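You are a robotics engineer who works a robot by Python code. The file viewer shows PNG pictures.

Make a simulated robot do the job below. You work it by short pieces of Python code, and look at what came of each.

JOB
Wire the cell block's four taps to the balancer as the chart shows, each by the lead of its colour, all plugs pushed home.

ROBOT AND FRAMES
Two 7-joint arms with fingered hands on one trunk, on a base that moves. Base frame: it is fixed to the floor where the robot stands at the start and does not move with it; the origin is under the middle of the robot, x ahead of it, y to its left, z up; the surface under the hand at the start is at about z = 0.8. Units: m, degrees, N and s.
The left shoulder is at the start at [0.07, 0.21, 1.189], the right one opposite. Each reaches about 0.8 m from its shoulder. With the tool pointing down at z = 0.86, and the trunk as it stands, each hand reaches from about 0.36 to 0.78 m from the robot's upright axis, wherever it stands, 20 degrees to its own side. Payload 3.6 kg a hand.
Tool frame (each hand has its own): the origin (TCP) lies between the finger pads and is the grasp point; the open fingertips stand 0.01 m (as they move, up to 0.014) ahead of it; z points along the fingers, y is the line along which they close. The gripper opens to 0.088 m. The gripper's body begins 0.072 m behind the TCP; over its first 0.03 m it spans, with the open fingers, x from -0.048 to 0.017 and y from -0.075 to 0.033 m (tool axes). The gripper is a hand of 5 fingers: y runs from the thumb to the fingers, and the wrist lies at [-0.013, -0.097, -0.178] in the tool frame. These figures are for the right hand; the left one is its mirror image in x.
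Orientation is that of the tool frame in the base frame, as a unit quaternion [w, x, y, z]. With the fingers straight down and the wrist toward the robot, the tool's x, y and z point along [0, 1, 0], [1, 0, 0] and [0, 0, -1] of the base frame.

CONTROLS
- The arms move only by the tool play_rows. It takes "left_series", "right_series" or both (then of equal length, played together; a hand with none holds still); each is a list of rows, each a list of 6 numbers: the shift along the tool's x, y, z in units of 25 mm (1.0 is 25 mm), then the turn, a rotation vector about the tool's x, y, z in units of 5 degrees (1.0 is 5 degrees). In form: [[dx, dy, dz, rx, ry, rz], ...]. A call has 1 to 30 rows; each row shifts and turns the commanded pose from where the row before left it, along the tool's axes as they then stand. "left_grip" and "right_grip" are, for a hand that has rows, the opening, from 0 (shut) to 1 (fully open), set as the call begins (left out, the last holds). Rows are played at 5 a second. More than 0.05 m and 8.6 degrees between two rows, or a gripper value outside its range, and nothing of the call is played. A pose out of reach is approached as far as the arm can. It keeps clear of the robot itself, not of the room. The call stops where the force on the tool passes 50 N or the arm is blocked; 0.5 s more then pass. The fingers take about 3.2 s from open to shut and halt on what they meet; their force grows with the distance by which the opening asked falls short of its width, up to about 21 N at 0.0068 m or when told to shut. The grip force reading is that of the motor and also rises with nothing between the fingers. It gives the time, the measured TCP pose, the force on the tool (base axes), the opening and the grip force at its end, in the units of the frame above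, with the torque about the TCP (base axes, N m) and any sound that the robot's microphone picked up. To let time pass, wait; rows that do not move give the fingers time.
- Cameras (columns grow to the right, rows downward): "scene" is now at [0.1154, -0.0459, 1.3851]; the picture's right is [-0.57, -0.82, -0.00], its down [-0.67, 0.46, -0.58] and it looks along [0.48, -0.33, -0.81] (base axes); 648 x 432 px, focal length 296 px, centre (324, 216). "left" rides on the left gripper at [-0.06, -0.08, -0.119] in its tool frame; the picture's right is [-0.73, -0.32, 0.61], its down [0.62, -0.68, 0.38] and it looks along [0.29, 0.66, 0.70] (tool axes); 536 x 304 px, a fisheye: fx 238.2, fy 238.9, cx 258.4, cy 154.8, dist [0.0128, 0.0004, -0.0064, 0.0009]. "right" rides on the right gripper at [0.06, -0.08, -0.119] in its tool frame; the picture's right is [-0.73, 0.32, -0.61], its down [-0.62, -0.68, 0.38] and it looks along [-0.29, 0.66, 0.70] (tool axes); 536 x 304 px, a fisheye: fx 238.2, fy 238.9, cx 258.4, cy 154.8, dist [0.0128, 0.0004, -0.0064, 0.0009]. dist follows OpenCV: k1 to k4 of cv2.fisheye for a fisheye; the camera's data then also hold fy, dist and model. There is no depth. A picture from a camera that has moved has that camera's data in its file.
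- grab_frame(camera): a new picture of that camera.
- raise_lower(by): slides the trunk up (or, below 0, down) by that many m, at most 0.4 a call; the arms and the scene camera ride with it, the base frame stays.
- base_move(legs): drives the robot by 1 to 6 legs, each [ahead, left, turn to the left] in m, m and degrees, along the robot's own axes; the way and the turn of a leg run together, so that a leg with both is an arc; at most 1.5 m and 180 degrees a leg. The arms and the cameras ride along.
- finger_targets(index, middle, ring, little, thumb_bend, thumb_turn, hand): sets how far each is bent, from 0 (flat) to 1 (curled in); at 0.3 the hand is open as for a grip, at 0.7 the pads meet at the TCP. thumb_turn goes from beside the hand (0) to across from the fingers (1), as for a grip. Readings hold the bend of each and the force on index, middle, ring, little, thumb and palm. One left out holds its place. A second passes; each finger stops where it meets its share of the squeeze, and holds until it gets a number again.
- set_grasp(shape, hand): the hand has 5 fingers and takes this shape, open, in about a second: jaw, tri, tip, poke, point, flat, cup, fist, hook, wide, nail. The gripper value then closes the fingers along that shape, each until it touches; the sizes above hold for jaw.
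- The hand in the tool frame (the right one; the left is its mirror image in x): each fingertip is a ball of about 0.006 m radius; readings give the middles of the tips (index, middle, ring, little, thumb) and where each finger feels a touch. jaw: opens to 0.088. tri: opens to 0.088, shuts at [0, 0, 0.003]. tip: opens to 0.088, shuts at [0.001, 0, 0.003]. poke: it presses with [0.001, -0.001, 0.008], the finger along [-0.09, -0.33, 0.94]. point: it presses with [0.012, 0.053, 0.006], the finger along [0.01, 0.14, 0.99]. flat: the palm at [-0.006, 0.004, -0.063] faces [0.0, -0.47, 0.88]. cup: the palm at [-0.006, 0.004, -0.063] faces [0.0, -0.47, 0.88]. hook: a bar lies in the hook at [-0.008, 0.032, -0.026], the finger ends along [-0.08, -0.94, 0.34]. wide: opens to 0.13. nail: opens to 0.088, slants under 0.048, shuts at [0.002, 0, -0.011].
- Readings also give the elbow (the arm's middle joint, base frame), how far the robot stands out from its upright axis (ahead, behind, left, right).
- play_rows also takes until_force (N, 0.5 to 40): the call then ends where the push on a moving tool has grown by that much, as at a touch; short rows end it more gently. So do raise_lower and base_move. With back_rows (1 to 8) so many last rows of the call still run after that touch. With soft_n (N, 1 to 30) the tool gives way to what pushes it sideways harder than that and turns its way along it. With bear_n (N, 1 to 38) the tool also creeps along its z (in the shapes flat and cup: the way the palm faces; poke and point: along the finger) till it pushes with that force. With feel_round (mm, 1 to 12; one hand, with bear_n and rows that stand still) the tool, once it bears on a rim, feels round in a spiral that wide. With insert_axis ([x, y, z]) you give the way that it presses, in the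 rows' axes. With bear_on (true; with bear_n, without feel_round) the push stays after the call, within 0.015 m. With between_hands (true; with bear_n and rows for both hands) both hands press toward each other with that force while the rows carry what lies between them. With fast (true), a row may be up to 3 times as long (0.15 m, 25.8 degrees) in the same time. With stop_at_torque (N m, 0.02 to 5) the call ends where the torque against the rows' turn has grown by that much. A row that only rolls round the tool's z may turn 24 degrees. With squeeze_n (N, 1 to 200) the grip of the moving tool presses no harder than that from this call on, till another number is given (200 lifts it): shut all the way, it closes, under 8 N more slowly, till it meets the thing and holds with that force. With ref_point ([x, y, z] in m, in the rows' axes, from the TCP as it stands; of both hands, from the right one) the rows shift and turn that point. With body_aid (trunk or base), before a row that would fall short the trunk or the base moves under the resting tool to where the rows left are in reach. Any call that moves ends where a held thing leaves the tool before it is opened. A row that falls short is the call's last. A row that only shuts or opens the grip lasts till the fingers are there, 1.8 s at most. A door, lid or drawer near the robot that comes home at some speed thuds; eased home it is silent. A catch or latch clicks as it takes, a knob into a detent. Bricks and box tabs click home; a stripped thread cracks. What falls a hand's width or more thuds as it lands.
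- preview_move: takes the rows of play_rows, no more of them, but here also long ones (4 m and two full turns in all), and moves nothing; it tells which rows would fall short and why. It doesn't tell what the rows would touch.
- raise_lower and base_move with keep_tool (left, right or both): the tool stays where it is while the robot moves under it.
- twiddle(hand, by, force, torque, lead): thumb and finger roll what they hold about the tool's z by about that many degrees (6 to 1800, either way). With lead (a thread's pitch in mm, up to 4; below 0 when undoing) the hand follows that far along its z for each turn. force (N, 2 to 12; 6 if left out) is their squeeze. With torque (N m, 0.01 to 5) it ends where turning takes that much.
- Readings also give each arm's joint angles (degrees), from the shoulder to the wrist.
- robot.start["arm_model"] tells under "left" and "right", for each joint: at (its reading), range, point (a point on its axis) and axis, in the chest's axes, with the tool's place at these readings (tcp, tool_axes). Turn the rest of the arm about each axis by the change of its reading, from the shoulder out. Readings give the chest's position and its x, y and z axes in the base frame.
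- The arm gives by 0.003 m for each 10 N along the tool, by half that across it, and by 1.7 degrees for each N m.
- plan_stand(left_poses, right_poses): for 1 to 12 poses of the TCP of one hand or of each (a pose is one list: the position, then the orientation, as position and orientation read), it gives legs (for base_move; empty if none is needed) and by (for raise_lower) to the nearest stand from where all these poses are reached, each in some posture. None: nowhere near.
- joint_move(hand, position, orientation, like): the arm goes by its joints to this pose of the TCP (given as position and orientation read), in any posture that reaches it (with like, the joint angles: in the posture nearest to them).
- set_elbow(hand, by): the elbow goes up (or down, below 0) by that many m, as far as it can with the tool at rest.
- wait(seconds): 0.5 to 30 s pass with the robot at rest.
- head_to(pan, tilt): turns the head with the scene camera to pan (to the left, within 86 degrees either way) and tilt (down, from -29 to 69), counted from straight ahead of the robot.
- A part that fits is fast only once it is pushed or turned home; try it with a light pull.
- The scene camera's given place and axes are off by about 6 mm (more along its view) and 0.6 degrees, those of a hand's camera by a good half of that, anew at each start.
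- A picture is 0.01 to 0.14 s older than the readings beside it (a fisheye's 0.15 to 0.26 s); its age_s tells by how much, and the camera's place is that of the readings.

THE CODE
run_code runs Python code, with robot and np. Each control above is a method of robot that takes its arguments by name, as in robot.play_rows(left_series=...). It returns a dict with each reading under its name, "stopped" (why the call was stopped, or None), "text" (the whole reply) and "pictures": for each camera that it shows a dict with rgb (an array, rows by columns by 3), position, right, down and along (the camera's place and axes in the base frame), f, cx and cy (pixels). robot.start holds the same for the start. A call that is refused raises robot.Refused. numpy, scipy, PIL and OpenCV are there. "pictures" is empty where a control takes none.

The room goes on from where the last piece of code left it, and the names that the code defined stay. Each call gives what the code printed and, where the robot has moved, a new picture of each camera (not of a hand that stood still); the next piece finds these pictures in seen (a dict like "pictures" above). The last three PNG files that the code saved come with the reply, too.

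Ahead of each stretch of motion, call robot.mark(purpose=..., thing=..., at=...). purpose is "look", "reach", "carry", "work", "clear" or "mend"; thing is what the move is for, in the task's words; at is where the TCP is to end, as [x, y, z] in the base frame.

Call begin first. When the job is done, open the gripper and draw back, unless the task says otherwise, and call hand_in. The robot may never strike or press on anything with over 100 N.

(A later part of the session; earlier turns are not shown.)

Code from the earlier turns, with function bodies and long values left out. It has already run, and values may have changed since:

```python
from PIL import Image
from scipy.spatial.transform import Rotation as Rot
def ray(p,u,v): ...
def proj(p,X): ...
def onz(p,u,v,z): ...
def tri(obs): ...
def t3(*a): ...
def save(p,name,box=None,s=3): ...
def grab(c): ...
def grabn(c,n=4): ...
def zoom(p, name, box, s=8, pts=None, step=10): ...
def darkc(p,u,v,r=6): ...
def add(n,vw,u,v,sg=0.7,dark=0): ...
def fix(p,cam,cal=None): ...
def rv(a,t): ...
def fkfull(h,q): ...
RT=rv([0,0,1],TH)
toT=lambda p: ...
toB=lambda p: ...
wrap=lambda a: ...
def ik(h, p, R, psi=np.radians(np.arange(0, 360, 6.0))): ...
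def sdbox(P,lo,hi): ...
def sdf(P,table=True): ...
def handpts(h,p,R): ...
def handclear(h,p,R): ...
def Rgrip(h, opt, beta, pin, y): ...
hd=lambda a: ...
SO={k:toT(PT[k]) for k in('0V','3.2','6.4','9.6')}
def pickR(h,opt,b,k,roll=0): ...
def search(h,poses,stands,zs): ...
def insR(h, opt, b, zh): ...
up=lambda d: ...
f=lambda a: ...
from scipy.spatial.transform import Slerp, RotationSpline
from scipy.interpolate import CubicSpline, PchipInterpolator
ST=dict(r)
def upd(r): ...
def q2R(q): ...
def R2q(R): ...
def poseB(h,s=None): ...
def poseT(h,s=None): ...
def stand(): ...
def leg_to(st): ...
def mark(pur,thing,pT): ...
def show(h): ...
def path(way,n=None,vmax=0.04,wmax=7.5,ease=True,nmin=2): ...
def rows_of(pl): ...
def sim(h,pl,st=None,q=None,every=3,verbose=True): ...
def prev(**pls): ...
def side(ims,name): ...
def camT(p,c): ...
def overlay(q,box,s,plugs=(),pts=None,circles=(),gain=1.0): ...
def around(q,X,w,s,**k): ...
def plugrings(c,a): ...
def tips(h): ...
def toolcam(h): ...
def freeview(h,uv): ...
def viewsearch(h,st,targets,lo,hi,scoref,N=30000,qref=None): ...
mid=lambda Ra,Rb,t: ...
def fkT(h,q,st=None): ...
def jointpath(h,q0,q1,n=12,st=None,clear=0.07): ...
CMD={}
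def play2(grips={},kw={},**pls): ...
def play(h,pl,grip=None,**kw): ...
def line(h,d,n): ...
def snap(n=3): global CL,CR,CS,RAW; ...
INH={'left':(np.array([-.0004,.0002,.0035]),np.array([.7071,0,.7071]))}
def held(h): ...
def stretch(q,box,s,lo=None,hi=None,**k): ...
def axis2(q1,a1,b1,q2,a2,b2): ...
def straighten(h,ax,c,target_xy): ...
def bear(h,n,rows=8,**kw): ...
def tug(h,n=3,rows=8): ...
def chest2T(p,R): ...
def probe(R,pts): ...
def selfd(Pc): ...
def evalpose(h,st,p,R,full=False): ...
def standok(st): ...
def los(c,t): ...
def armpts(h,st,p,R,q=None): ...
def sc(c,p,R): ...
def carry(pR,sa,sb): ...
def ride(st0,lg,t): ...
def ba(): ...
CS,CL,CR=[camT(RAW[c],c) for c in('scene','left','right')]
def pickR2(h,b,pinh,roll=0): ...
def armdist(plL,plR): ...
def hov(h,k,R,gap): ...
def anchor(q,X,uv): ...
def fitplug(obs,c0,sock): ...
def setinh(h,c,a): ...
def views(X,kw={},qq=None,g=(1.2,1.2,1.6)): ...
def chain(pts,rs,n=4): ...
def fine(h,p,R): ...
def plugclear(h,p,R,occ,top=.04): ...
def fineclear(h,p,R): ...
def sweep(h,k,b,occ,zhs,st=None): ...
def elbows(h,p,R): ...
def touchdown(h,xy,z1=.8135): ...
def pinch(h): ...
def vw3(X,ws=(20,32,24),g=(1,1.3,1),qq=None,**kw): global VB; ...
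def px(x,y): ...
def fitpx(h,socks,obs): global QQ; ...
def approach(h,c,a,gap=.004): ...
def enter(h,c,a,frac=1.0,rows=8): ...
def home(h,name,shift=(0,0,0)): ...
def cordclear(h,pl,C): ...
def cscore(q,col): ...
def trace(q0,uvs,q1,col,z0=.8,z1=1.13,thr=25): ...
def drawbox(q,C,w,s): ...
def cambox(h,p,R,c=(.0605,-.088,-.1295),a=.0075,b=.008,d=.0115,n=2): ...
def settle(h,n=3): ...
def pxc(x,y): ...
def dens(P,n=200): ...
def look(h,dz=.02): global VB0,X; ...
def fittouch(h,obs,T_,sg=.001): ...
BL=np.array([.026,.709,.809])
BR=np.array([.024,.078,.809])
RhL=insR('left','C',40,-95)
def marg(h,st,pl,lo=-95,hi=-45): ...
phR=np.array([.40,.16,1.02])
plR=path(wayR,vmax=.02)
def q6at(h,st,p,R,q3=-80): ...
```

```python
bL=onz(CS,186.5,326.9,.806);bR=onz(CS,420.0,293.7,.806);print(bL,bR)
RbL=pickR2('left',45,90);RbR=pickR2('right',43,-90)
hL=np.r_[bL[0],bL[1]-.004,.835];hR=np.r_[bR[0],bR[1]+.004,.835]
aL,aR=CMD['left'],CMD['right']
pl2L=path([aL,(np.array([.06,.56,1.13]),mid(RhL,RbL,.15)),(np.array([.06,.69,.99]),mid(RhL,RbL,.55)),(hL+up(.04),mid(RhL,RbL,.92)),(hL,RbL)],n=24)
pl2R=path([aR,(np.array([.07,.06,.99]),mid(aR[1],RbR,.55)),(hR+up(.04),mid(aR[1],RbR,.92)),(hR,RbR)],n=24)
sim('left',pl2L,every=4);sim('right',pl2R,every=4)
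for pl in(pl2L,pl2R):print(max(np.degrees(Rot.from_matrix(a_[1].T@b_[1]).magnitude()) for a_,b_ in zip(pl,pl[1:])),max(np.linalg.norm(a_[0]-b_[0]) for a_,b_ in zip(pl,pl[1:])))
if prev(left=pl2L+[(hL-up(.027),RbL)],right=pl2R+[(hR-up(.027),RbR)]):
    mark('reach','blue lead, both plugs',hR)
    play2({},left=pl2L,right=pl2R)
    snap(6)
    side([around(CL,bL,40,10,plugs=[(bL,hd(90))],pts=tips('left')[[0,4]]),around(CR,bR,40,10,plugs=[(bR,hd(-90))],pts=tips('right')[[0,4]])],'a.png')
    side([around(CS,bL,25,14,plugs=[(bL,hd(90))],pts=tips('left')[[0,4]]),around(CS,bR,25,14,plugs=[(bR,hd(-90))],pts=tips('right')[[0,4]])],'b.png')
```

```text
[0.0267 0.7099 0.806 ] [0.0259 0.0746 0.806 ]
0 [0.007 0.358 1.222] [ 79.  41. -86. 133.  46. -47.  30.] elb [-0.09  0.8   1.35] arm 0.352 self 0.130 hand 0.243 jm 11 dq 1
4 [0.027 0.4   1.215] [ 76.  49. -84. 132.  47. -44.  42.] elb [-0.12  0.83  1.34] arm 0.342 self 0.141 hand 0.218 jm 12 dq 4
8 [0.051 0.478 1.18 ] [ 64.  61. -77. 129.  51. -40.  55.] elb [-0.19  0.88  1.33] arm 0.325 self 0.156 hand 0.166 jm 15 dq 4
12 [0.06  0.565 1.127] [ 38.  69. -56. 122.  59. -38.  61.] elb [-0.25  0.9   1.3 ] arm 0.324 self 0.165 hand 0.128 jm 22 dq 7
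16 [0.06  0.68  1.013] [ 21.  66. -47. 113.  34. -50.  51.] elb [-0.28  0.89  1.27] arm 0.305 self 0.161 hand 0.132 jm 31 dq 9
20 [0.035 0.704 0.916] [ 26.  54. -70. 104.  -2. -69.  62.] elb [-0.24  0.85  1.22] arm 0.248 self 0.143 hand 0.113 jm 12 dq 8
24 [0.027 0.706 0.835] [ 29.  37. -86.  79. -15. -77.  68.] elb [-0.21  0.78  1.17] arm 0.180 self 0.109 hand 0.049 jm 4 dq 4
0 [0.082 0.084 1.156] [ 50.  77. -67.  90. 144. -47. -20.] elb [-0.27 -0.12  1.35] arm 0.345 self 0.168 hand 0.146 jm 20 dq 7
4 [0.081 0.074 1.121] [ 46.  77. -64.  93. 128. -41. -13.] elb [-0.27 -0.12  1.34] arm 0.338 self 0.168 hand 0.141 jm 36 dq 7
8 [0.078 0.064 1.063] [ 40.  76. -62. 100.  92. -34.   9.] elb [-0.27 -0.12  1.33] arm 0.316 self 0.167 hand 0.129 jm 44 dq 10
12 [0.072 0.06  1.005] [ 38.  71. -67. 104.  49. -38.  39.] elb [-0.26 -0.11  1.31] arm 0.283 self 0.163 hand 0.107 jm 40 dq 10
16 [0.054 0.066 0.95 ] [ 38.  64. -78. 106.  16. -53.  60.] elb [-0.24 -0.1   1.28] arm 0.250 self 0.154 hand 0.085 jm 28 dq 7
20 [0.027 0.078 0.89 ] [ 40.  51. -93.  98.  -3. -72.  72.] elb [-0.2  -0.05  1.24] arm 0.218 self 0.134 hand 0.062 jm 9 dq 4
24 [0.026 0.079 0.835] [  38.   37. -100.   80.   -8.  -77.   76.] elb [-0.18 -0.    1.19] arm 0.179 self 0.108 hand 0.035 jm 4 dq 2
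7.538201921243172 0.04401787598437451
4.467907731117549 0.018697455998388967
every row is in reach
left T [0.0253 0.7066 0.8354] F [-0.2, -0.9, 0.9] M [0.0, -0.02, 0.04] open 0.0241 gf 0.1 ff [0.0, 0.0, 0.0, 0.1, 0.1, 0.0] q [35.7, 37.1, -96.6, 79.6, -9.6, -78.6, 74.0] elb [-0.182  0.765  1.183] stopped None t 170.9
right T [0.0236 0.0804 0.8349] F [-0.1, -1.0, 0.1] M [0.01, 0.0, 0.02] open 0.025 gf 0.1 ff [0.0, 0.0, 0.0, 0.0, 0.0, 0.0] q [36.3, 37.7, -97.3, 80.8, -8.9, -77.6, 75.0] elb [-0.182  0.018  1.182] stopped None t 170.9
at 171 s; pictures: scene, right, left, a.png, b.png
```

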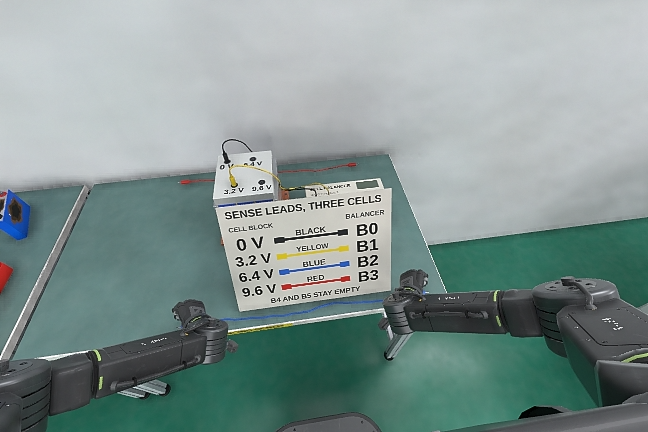

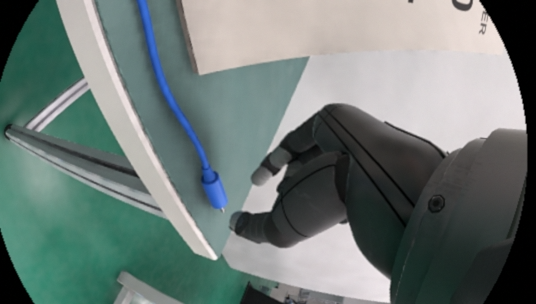

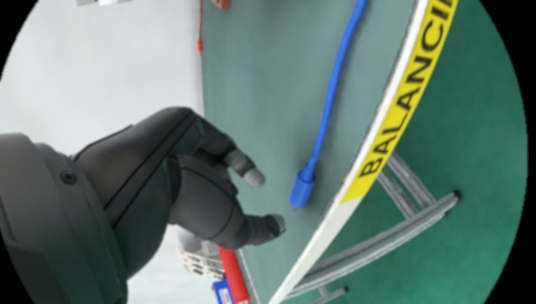

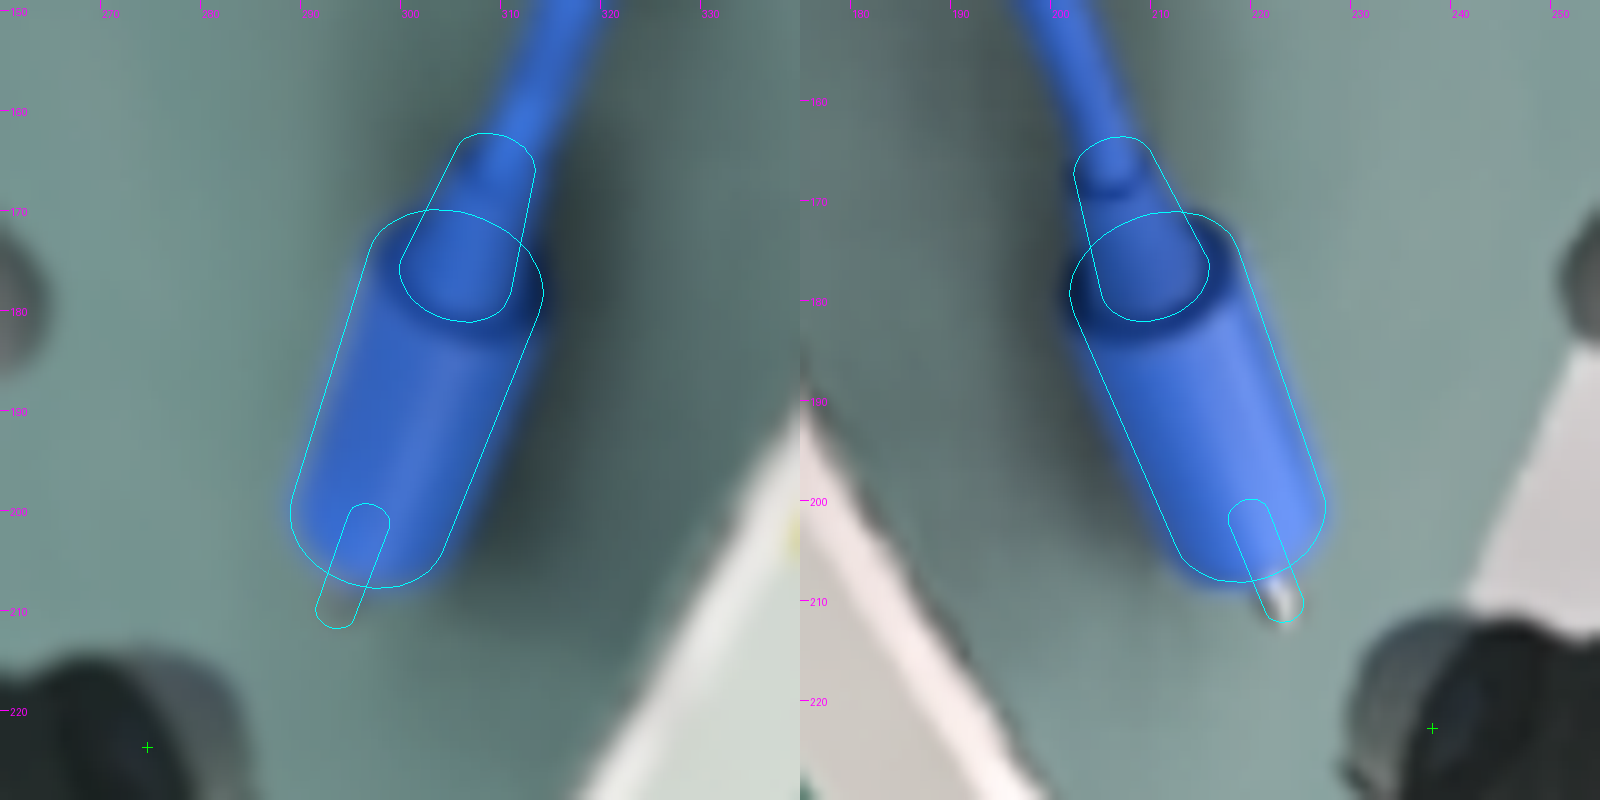

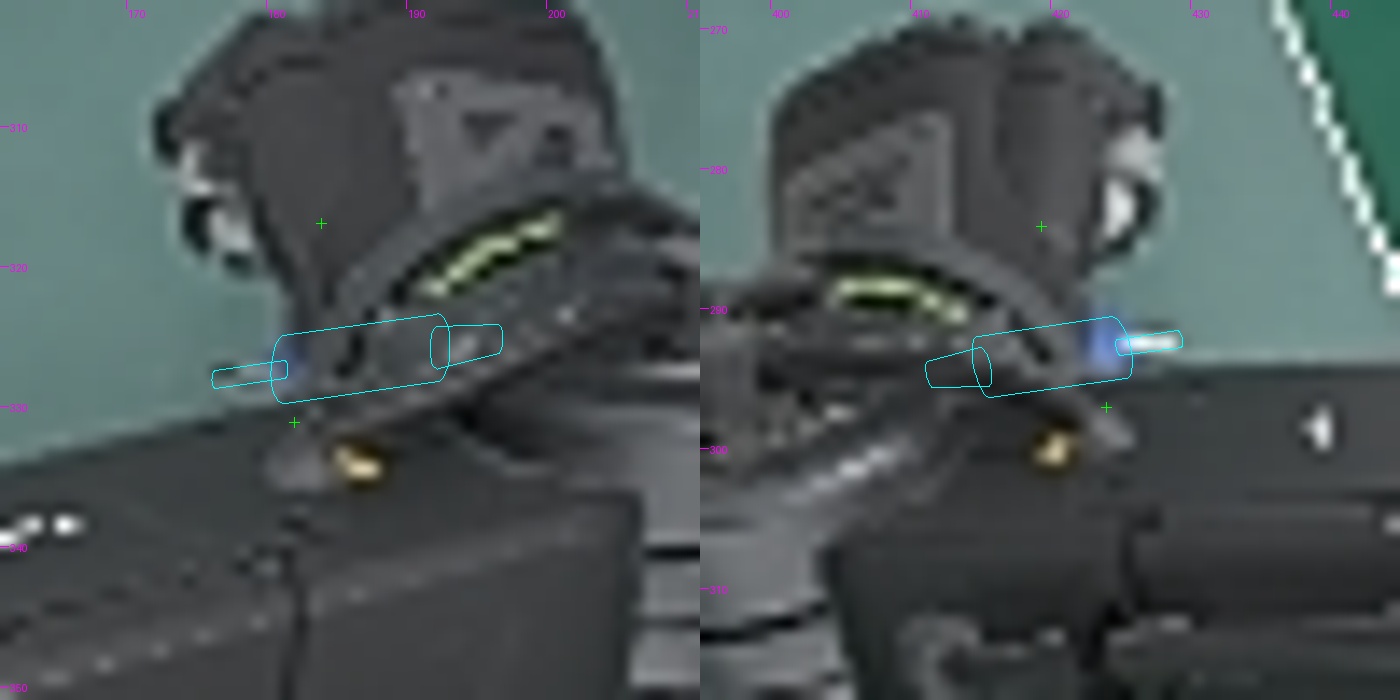

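```python
for hh in('left','right'):CMD[hh]=(poseT(hh)[0],CMD[hh][1])
qL_=np.r_[bL[0],bL[1]-.004,.8135];qR_=np.r_[bR[0],bR[1]+.004,.8135]
play2({},left=path([CMD['left'],(qL_,RbL)],n=3),right=path([CMD['right'],(qR_,RbR)],n=3))
for hh in('left','right'):
    play(hh,line(hh,up(-.009),5),until_force=2.5);print(tips(hh)[[0,4]],ST.get(hh+'_touch'))
snap(6)
side([around(CL,bL,40,10,plugs=[(bL,hd(90))],pts=tips('left')[[0,4]]),around(CR,bR,40,10,plugs=[(bR,hd(-90))],pts=tips('right')[[0,4]])],'a.png')
```

```text
left T [0.0268 0.7053 0.8133] F [0.3, -0.6, 0.1] M [0.01, 0.02, -0.01] open 0.0241 gf 0.0 ff [0.1, 0.0, 0.0, 0.1, 0.0, 0.1] q [34.1, 33.6, -96.5, 72.4, -10.7, -75.4, 75.6] elb [-0.185  0.749  1.167] stopped None t 172.1
right T [0.027  0.0789 0.8136] F [0.4, 0.7, 0.9] M [0.01, -0.04, -0.01] open 0.025 gf 0.0 ff [0.0, 0.0, 0.0, 0.0, 0.0, 0.0] q [34.9, 34.6, -97.1, 73.8, -9.8, -73.9, 76.5] elb [-0.186  0.033  1.173] stopped None t 172.1
left T [0.0258 0.7055 0.8095] F [0.0, 0.0, 0.2] M [0.01, -0.03, 0.01] open 0.0238 gf 0.1 ff [0.3, 0.1, 0.0, 0.0, 0.0, 0.0] q [33.7, 33.0, -96.3, 71.1, -11.0, -74.7, 75.9] elb [-0.184  0.745  1.168] stopped stopped in row 5 (left hand): the force on the tool changed by as much as was asked; the commanded pose now lies on the row's line, as far along as the tool got t 173.6
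["stopped in row 5 (left hand): the force on the tool changed by as much as was asked; the commanded pose now lies on the row's line, as far along as the tool got"]
[[0.0439 0.7072 0.8082]
 [0.0066 0.7073 0.8084]] [[-0.002, 0.0202, 0.0106], None, None, None, None]
right T [0.0278 0.0775 0.8105] F [0.1, 0.9, 0.8] M [0.01, 0.04, -0.02] open 0.0249 gf 0.0 ff [0.1, 0.1, 0.0, 0.0, 0.5, 0.1] q [34.4, 33.9, -96.8, 72.1, -10.2, -73.0, 76.7] elb [-0.184  0.035  1.171] stopped stopped in row 5 (right hand): the force on the tool changed by as much as was asked; the commanded pose now lies on the row's line, as far along as the tool got t 175.3
["stopped in row 5 (right hand): the force on the tool changed by as much as was asked; the commanded pose now lies on the row's line, as far along as the tool got"]
[[0.0465 0.0749 0.8084]
 [0.0092 0.0751 0.8094]] [None, None, None, None, [0.002, -0.0209, 0.01]]
at 175 s; pictures: scene, right, left, a.png
```

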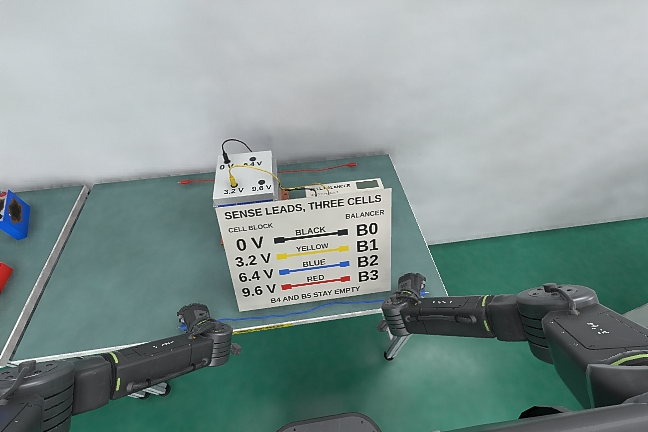

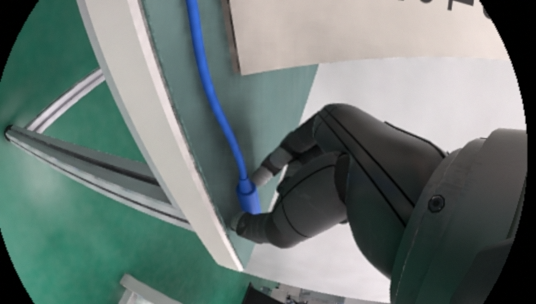

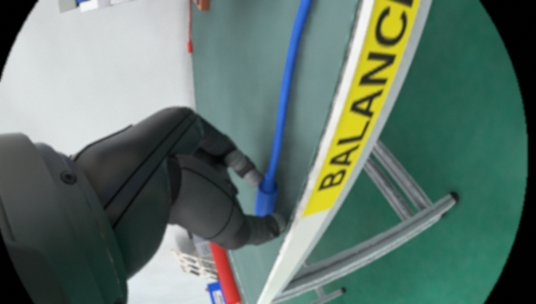

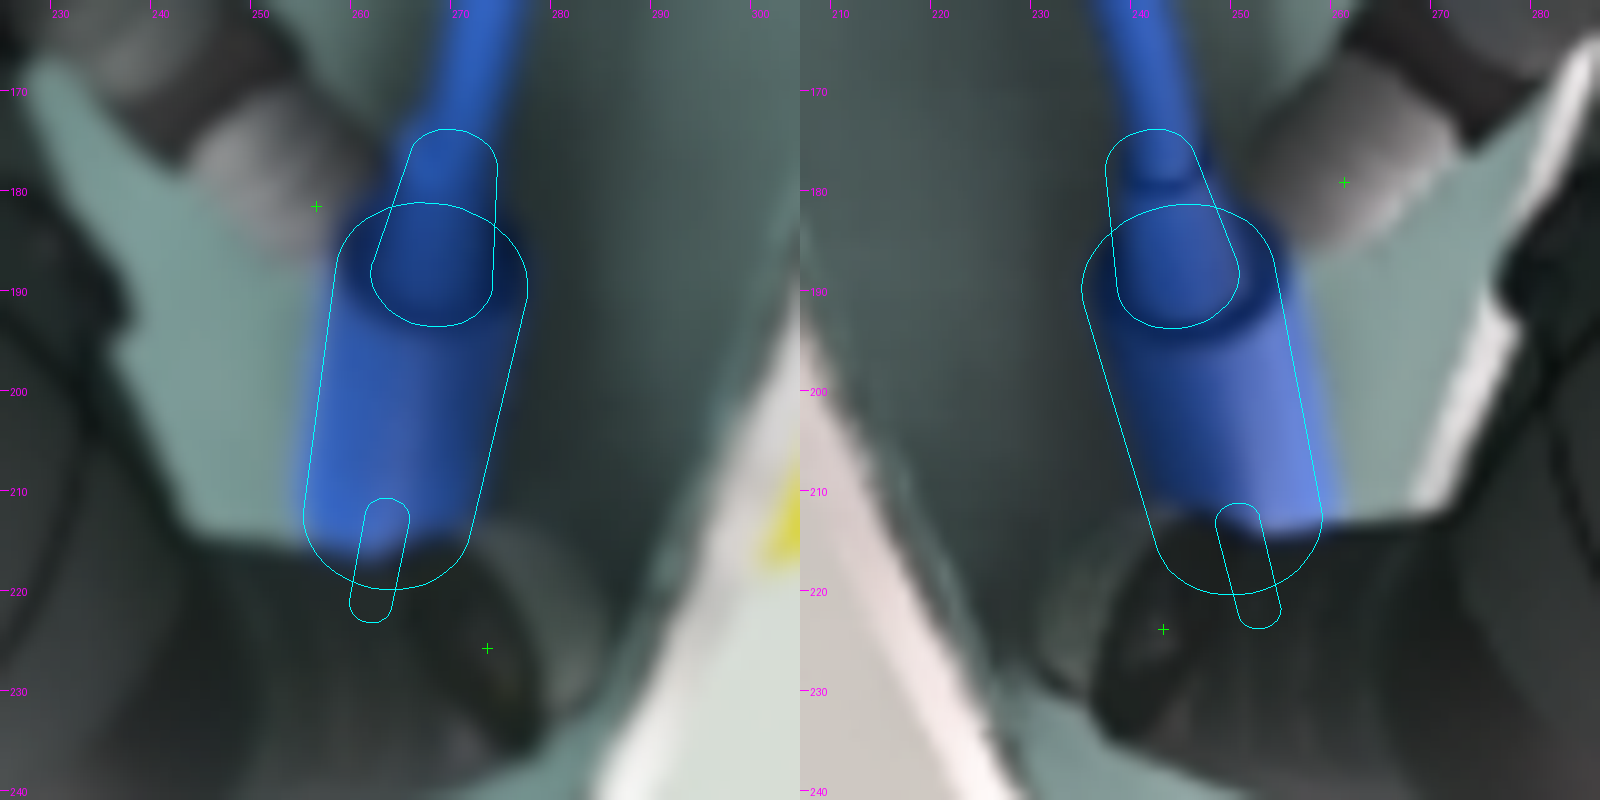

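```python
pls={}
for hh,d in(('left',[.0005,0,-.0013]),('right',[-.001,.002,-.0013])):
    pl=line(hh,np.array(d),1);pls[hh]=pl+[pl[-1]]*3
play2({'left':0.0,'right':0.0},**pls)
for hh in('left','right'):print(ST[hh+'_fingertips'][0],ST[hh+'_fingertips'][4],ST.get(hh+'_touch'),tips(hh)[[0,4]].mean(0))
snap(6)
side([around(CL,bL,40,10,plugs=[(bL,hd(90))],pts=tips('left')[[0,4]]),around(CR,bR,40,10,plugs=[(bR,hd(-90))],pts=tips('right')[[0,4]])],'a.png')
```

```text
left T [0.0276 0.7065 0.8091] F [1.7, 1.2, 3.8] M [0.06, -0.03, -0.02] open 0.0045 gf 21.5 ff [23.4, 0.0, 0.1, 0.0, 20.0, 0.0] q [33.7, 32.7, -96.2, 70.6, -11.1, -74.7, 75.9] elb [-0.182  0.744  1.166] stopped None t 176.8
right T [0.0277 0.08   0.8087] F [2.3, -1.1, 5.6] M [-0.07, -0.1, -0.01] open 0.003 gf 21.2 ff [24.5, 0.0, 0.0, 0.0, 19.2, 0.0] q [34.3, 33.6, -96.8, 72.0, -10.5, -73.3, 76.9] elb [-0.185  0.036  1.169] stopped None t 176.8
[-0.0012, 0.0094, 0.0052] [0.0015, -0.0099, 0.0022] [[-0.0002, 0.007, 0.0044], None, None, None, [-0.0002, -0.0063, 0.0025]] [0.0273 0.7093 0.8066]
[-0.0006, 0.0124, 0.0055] [0.0005, -0.007, 0.0021] [[0.0011, 0.0096, 0.0059], None, None, None, [-0.0006, -0.0043, 0.0033]] [0.0304 0.0773 0.806 ]
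at 177 s; pictures: scene, right, left, a.png
```

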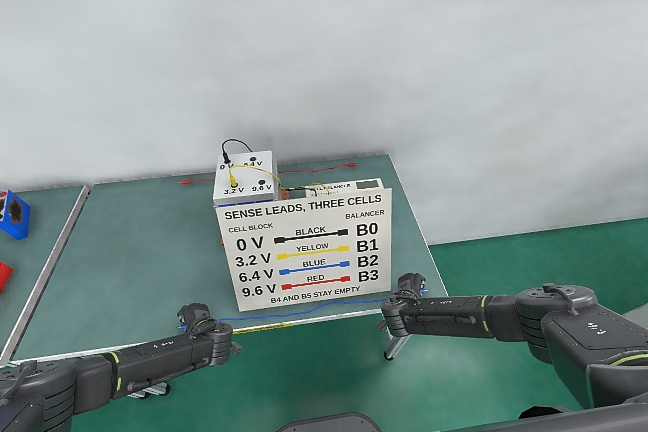

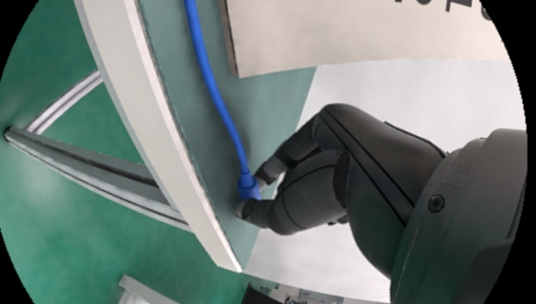

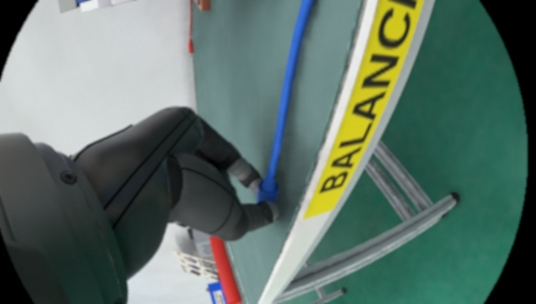

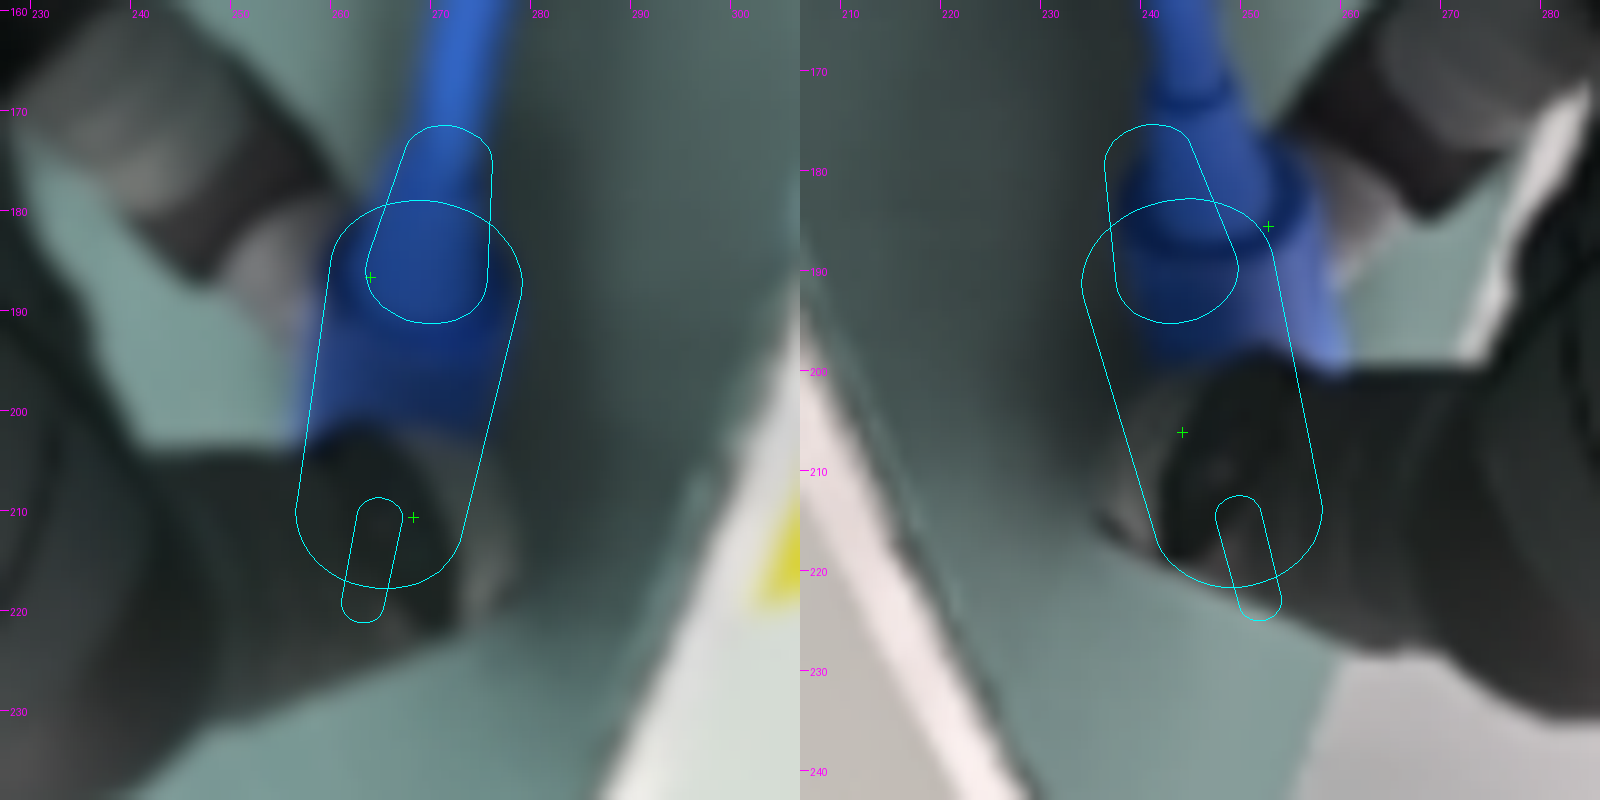

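```python
INH['left']=(np.array([0,-.0003,.005]),np.array([np.cos(np.radians(45)),0,np.sin(np.radians(45))]))
INH['right']=(np.array([-.002,.0027,.005]),np.array([-np.cos(np.radians(43)),0,np.sin(np.radians(43))]))
RuL=insR('left','C',45,-85);RuR=insR('right','C',43,115)
uL=np.array([.085,.52,1.26]);uR=np.array([.06,.12,1.22])
aL,aR=CMD['left'],CMD['right']
def sync(ways,n):
    # same timing for both hands: waypoints at given fractions
    out=[]
    v=np.ones(n);v[:3]=[.25,.5,.75];v[-3:]=[.75,.5,.25];u=np.r_[0,np.cumsum(v)]/v.sum();u[-1]=1
    for w in ways:
        s=[x[0] for x in w];P=PchipInterpolator(s,np.array([x[1] for x in w]))(u);Rr=Slerp(s,Rot.from_matrix(np.array([x[2] for x in w])))(np.clip(u,0,1)).as_matrix()
        out.append(list(zip(P,Rr)))
    return out
pl3L,pl3R=sync([[(0,*aL),(.1,aL[0]+[0,-.006,.04],mid(RbL,RuL,.05)),(.45,np.array([.04,.645,1.0]),mid(RbL,RuL,.5)),(1,uL,RuL)],
                [(0,*aR),(.1,aR[0]+[0,.003,.04],mid(RbR,RuR,.05)),(.45,np.array([.035,.10,.99]),mid(RbR,RuR,.5)),(1,uR,RuR)]],22)
sim('left',pl3L);sim('right',pl3R)
print([round(float(np.linalg.norm(a_[0]-b_[0])),3) for a_,b_ in zip(pl3L,pl3R)])
prev(left=pl3L,right=pl3R)
```

```text
0 [0.026 0.706 0.808] [ 32.  32. -94.  70. -12. -74.  74.] elb [-0.19  0.76  1.16] arm 0.158 self 0.100 hand 0.023 jm 7 dq 3
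3 [0.026 0.701 0.84 ] [ 34.  38. -93.  82. -10. -77.  73.] elb [-0.19  0.79  1.18] arm 0.190 self 0.113 hand 0.056 jm 4 dq 6
6 [0.029 0.683 0.906] [ 37.  52. -86. 103.  -1. -72.  74.] elb [-0.21  0.85  1.23] arm 0.239 self 0.140 hand 0.098 jm 9 dq 6
9 [0.037 0.655 0.975] [ 38.  62. -78. 116.  11. -62.  76.] elb [-0.23  0.88  1.27] arm 0.282 self 0.156 hand 0.112 jm 19 dq 5
12 [0.046 0.625 1.047] [ 44.  68. -74. 124.  25. -55.  78.] elb [-0.24  0.89  1.31] arm 0.312 self 0.164 hand 0.129 jm 20 dq 5
15 [0.057 0.592 1.12 ] [ 57.  71. -77. 128.  39. -49.  81.] elb [-0.24  0.9   1.34] arm 0.337 self 0.167 hand 0.142 jm 16 dq 5
18 [0.072 0.554 1.195] [ 73.  72. -84. 129.  51. -43.  87.] elb [-0.23  0.9   1.36] arm 0.360 self 0.167 hand 0.165 jm 15 dq 6
21 [0.084 0.524 1.253] [ 85.  69. -88. 128.  58. -39.  93.] elb [-0.21  0.9   1.38] arm 0.375 self 0.165 hand 0.201 jm 16 dq 2
22 [0.085 0.52  1.26 ] [ 86.  69. -89. 128.  59. -39.  94.] elb [-0.21  0.9   1.39] arm 0.376 self 0.165 hand 0.206 jm 16 dq 1
0 [0.027 0.079 0.809] [ 36.  34. -99.  71.  -9. -73.  78.] elb [-0.18  0.02  1.18] arm 0.163 self 0.100 hand 0.025 jm 8 dq 2
3 [0.027 0.082 0.841] [ 38.  40. -98.  83.  -7. -74.  75.] elb [-0.18 -0.01  1.2 ] arm 0.186 self 0.114 hand 0.036 jm 7 dq 6
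6 [0.029 0.089 0.904] [ 39.  56. -88. 102.   4. -62.  67.] elb [-0.22 -0.07  1.25] arm 0.232 self 0.143 hand 0.065 jm 19 dq 5
9 [0.033 0.097 0.967] [ 37.  68. -74. 110.  28. -46.  52.] elb [-0.25 -0.1   1.29] arm 0.272 self 0.159 hand 0.092 jm 34 dq 10
12 [0.038 0.104 1.032] [ 38.  75. -66. 112.  61. -38.  31.] elb [-0.27 -0.12  1.33] arm 0.302 self 0.166 hand 0.117 jm 32 dq 11
15 [0.045 0.11  1.098] [ 48.  79. -68. 109.  96. -38.   9.] elb [-0.28 -0.12  1.35] arm 0.328 self 0.169 hand 0.135 jm 35 dq 11
18 [0.053 0.116 1.164] [ 68.  80. -82. 104. 124. -44.  -7.] elb [-0.28 -0.12  1.37] arm 0.351 self 0.170 hand 0.155 jm 37 dq 9
21 [0.059 0.12  1.214] [ 82.  79. -93.  99. 141. -51. -14.] elb [-0.27 -0.12  1.39] arm 0.365 self 0.169 hand 0.180 jm 23 dq 3
22 [0.06 0.12 1.22] [ 83.  79. -94.  98. 143. -52. -15.] elb [-0.27 -0.12  1.39] arm 0.367 self 0.169 hand 0.183 jm 21 dq 2
[0.626, 0.625, 0.623, 0.619, 0.613, 0.604, 0.594, 0.583, 0.57, 0.558, 0.546, 0.534, 0.521, 0.509, 0.496, 0.482, 0.468, 0.454, 0.44, 0.425, 0.414, 0.407, 0.403]
every row is in reach
at 177 s; pictures: scene
```

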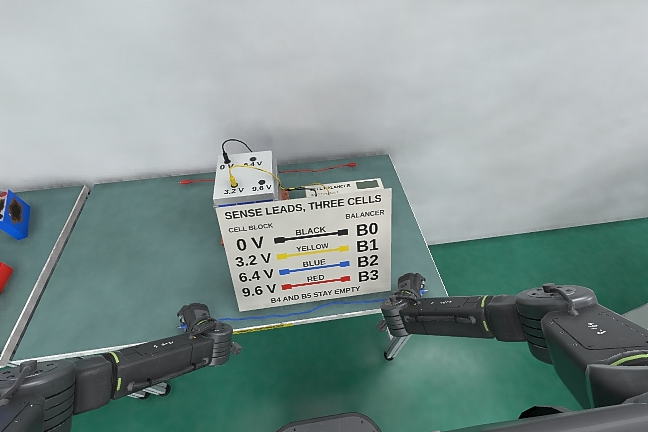

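```python
mark('carry','blue lead over the chart to 6.4 V and B2',SO['6.4']+up(.04))
play2({},left=pl3L,right=pl3R)
for hh in('left','right'):print(ST[hh+'_fingertips'][0],ST[hh+'_fingertips'][4],ST.get(hh+'_touch'))
snap(4)
side([around(CL,held('left')[0],40,10,plugs=[held('left')],pts=tips('left')[[0,4]]),around(CR,held('right')[0],40,10,plugs=[held('right')],pts=tips('right')[[0,4]])],'a.png')
Image.fromarray(CS['rgb']).resize((1296,864),Image.LANCZOS).save('b.png')
side([Image.fromarray(q['rgb']).resize((1072,608),Image.LANCZOS) for q in(CL,CR)],'c.png')
```

```text
left T [0.0863 0.5212 1.2608] F [0.1, 0.1, -0.2] M [-0.03, 0.0, 0.02] open 0.0053 gf 9.5 ff [9.1, 0.0, 0.1, 0.1, 9.1, 0.0] q [62.5, 67.7, -62.6, 128.5, 60.3, -45.9, 86.6] elb [-0.205  0.878  1.343] stopped None t 181.9
right T [0.0613 0.1213 1.2173] F [0.0, -0.4, -0.3] M [-0.03, -0.01, 0.03] open 0.0029 gf 9.6 ff [10.2, 0.1, 0.0, 0.0, 10.1, 0.0] q [64.2, 78.9, -71.8, 99.0, 136.9, -53.1, -10.6] elb [-0.254 -0.114  1.362] stopped None t 181.9
[-0.003, 0.0083, 0.004] [0.0004, -0.0113, 0.002] [[-0.0027, 0.0054, 0.0034], None, None, None, [-0.0015, -0.0072, 0.003]]
[0.001, 0.011, 0.0052] [-0.0002, -0.009, 0.0017] [[0.0013, 0.0084, 0.0047], None, None, None, [0.0008, -0.0047, 0.003]]
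at 182 s; pictures: scene, right, left, a.png, b.png
```

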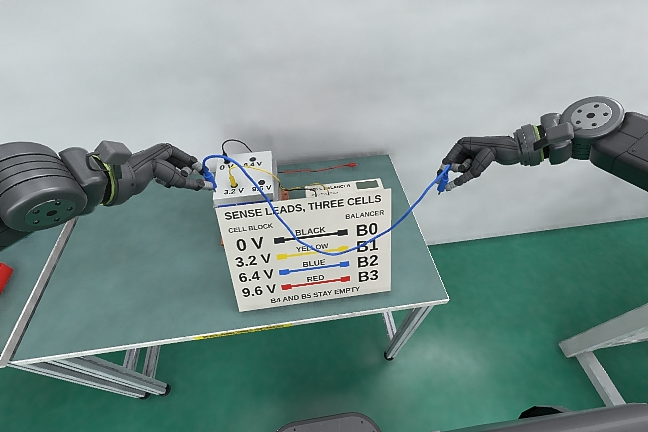

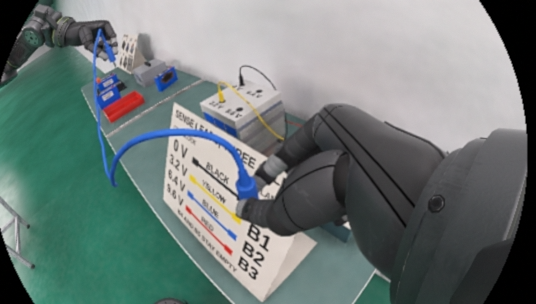

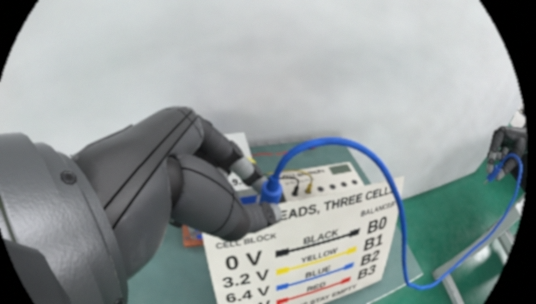

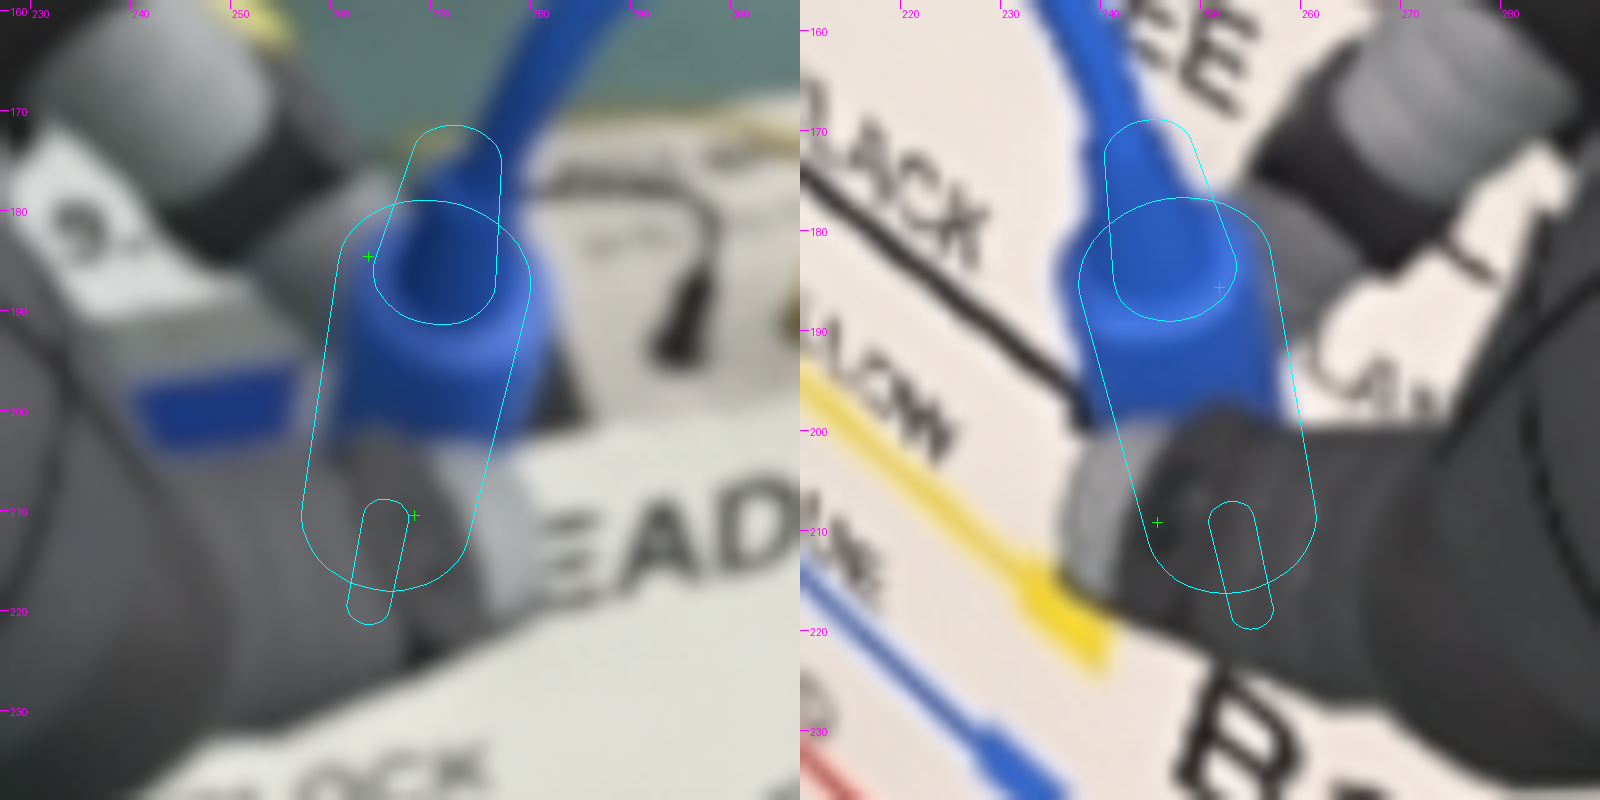

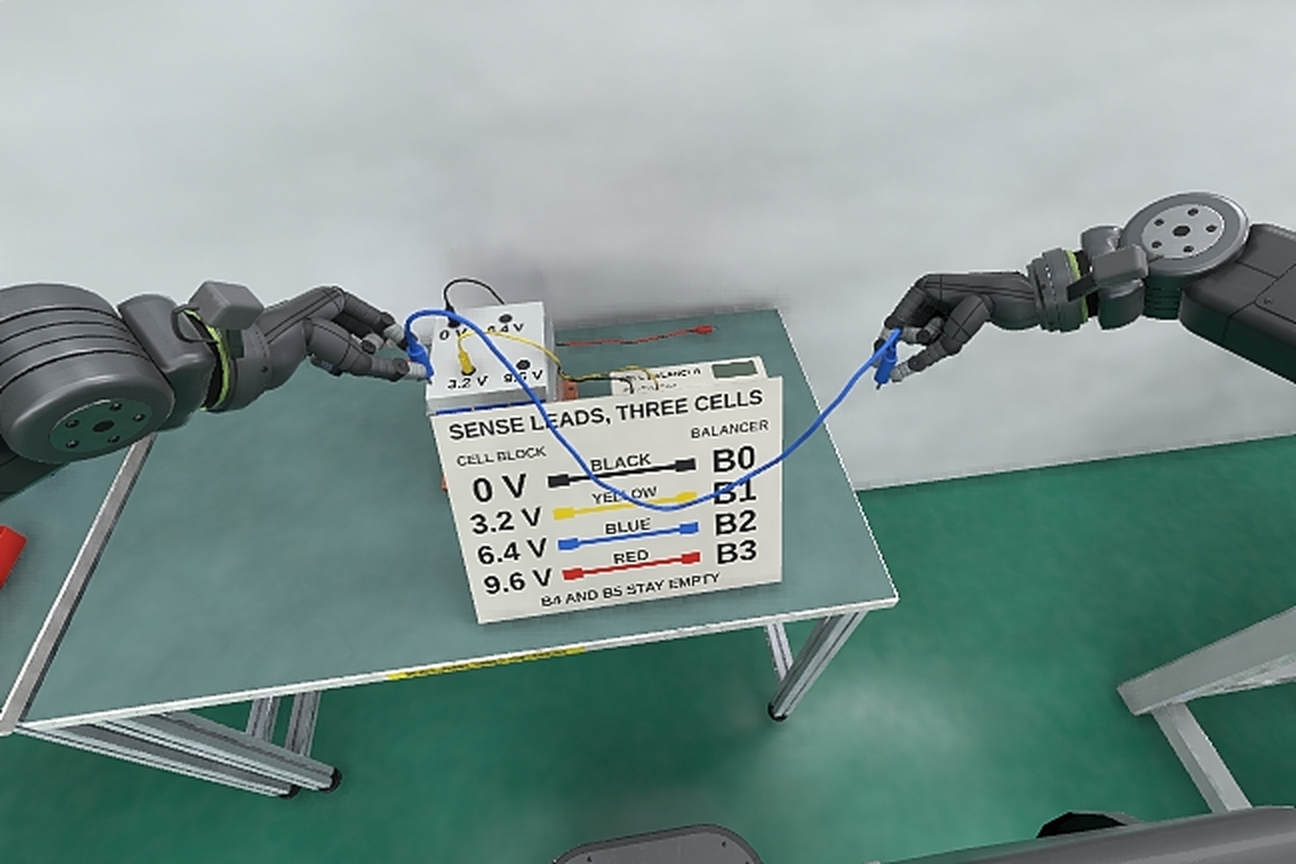

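```python
Xl,e=tri([(CS,333,254),(CL,422,288),(CR,113,186)]);print(Xl,e)
if Xl[2]>1.075:
    lg=leg_to((-.085,.47,0));print(lg)
    r=upd(robot.base_move(legs=[lg]));print(ST['stopped'],stand())
    for hh in('left','right'):CMD[hh]=poseT(hh);show(hh);print(ST[hh+'_fingertips'][0],ST[hh+'_fingertips'][4],ST.get(hh+'_touch'))
    snap(4)
    side([around(CL,held('left')[0],40,10,plugs=[held('left')],pts=tips('left')[[0,4]]),around(CR,held('right')[0],40,10,plugs=[held('right')],pts=tips('right')[[0,4]])],'a.png')
    overlay(CS,(180,130,480,340),5,circles=[(SO[k],.009) for k in SO]).save('b.png')
```

```text
[-0.0143  0.3299  1.1386] [0.0081, 0.0015, 0.0081]
[0.3160708341113546, 0.07806074467024067, 0.0847790924533688]
None (np.float64(-0.08531891676189393), np.float64(0.46864550829233065), np.float64(-0.06687643414911677), np.float64(1.3954))
left T [0.4002 0.598  1.2611] F [-1.4, -1.0, -0.4] M [-0.01, 0.02, -0.01] open 0.0053 gf 9.5 ff [9.3, 0.0, 0.1, 0.1, 9.2, 0.0] q [62.5, 67.8, -62.6, 128.7, 60.2, -46.0, 86.7] elb [0.112 0.956 1.343] stopped None t 184.8
[-0.003, 0.0083, 0.004] [-0.0013, -0.0108, 0.0018] [[-0.003, 0.0054, 0.0037], None, None, None, [-0.0024, -0.0074, 0.0032]]
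right T [0.3768 0.1967 1.2186] F [-0.6, 0.1, -0.7] M [0.01, 0.02, 0.0] open 0.0029 gf 9.8 ff [10.2, 0.0, 0.0, 0.0, 10.1, 0.0] q [64.1, 79.0, -71.7, 99.1, 137.0, -53.1, -10.6] elb [ 0.064 -0.037  1.366] stopped None t 184.8
[0.001, 0.011, 0.0052] [-0.0002, -0.009, 0.0017] [[0.0015, 0.0082, 0.0044], None, None, None, [0.0005, -0.0043, 0.0032]]
at 187 s; pictures: scene, right, left, a.png, b.png
```

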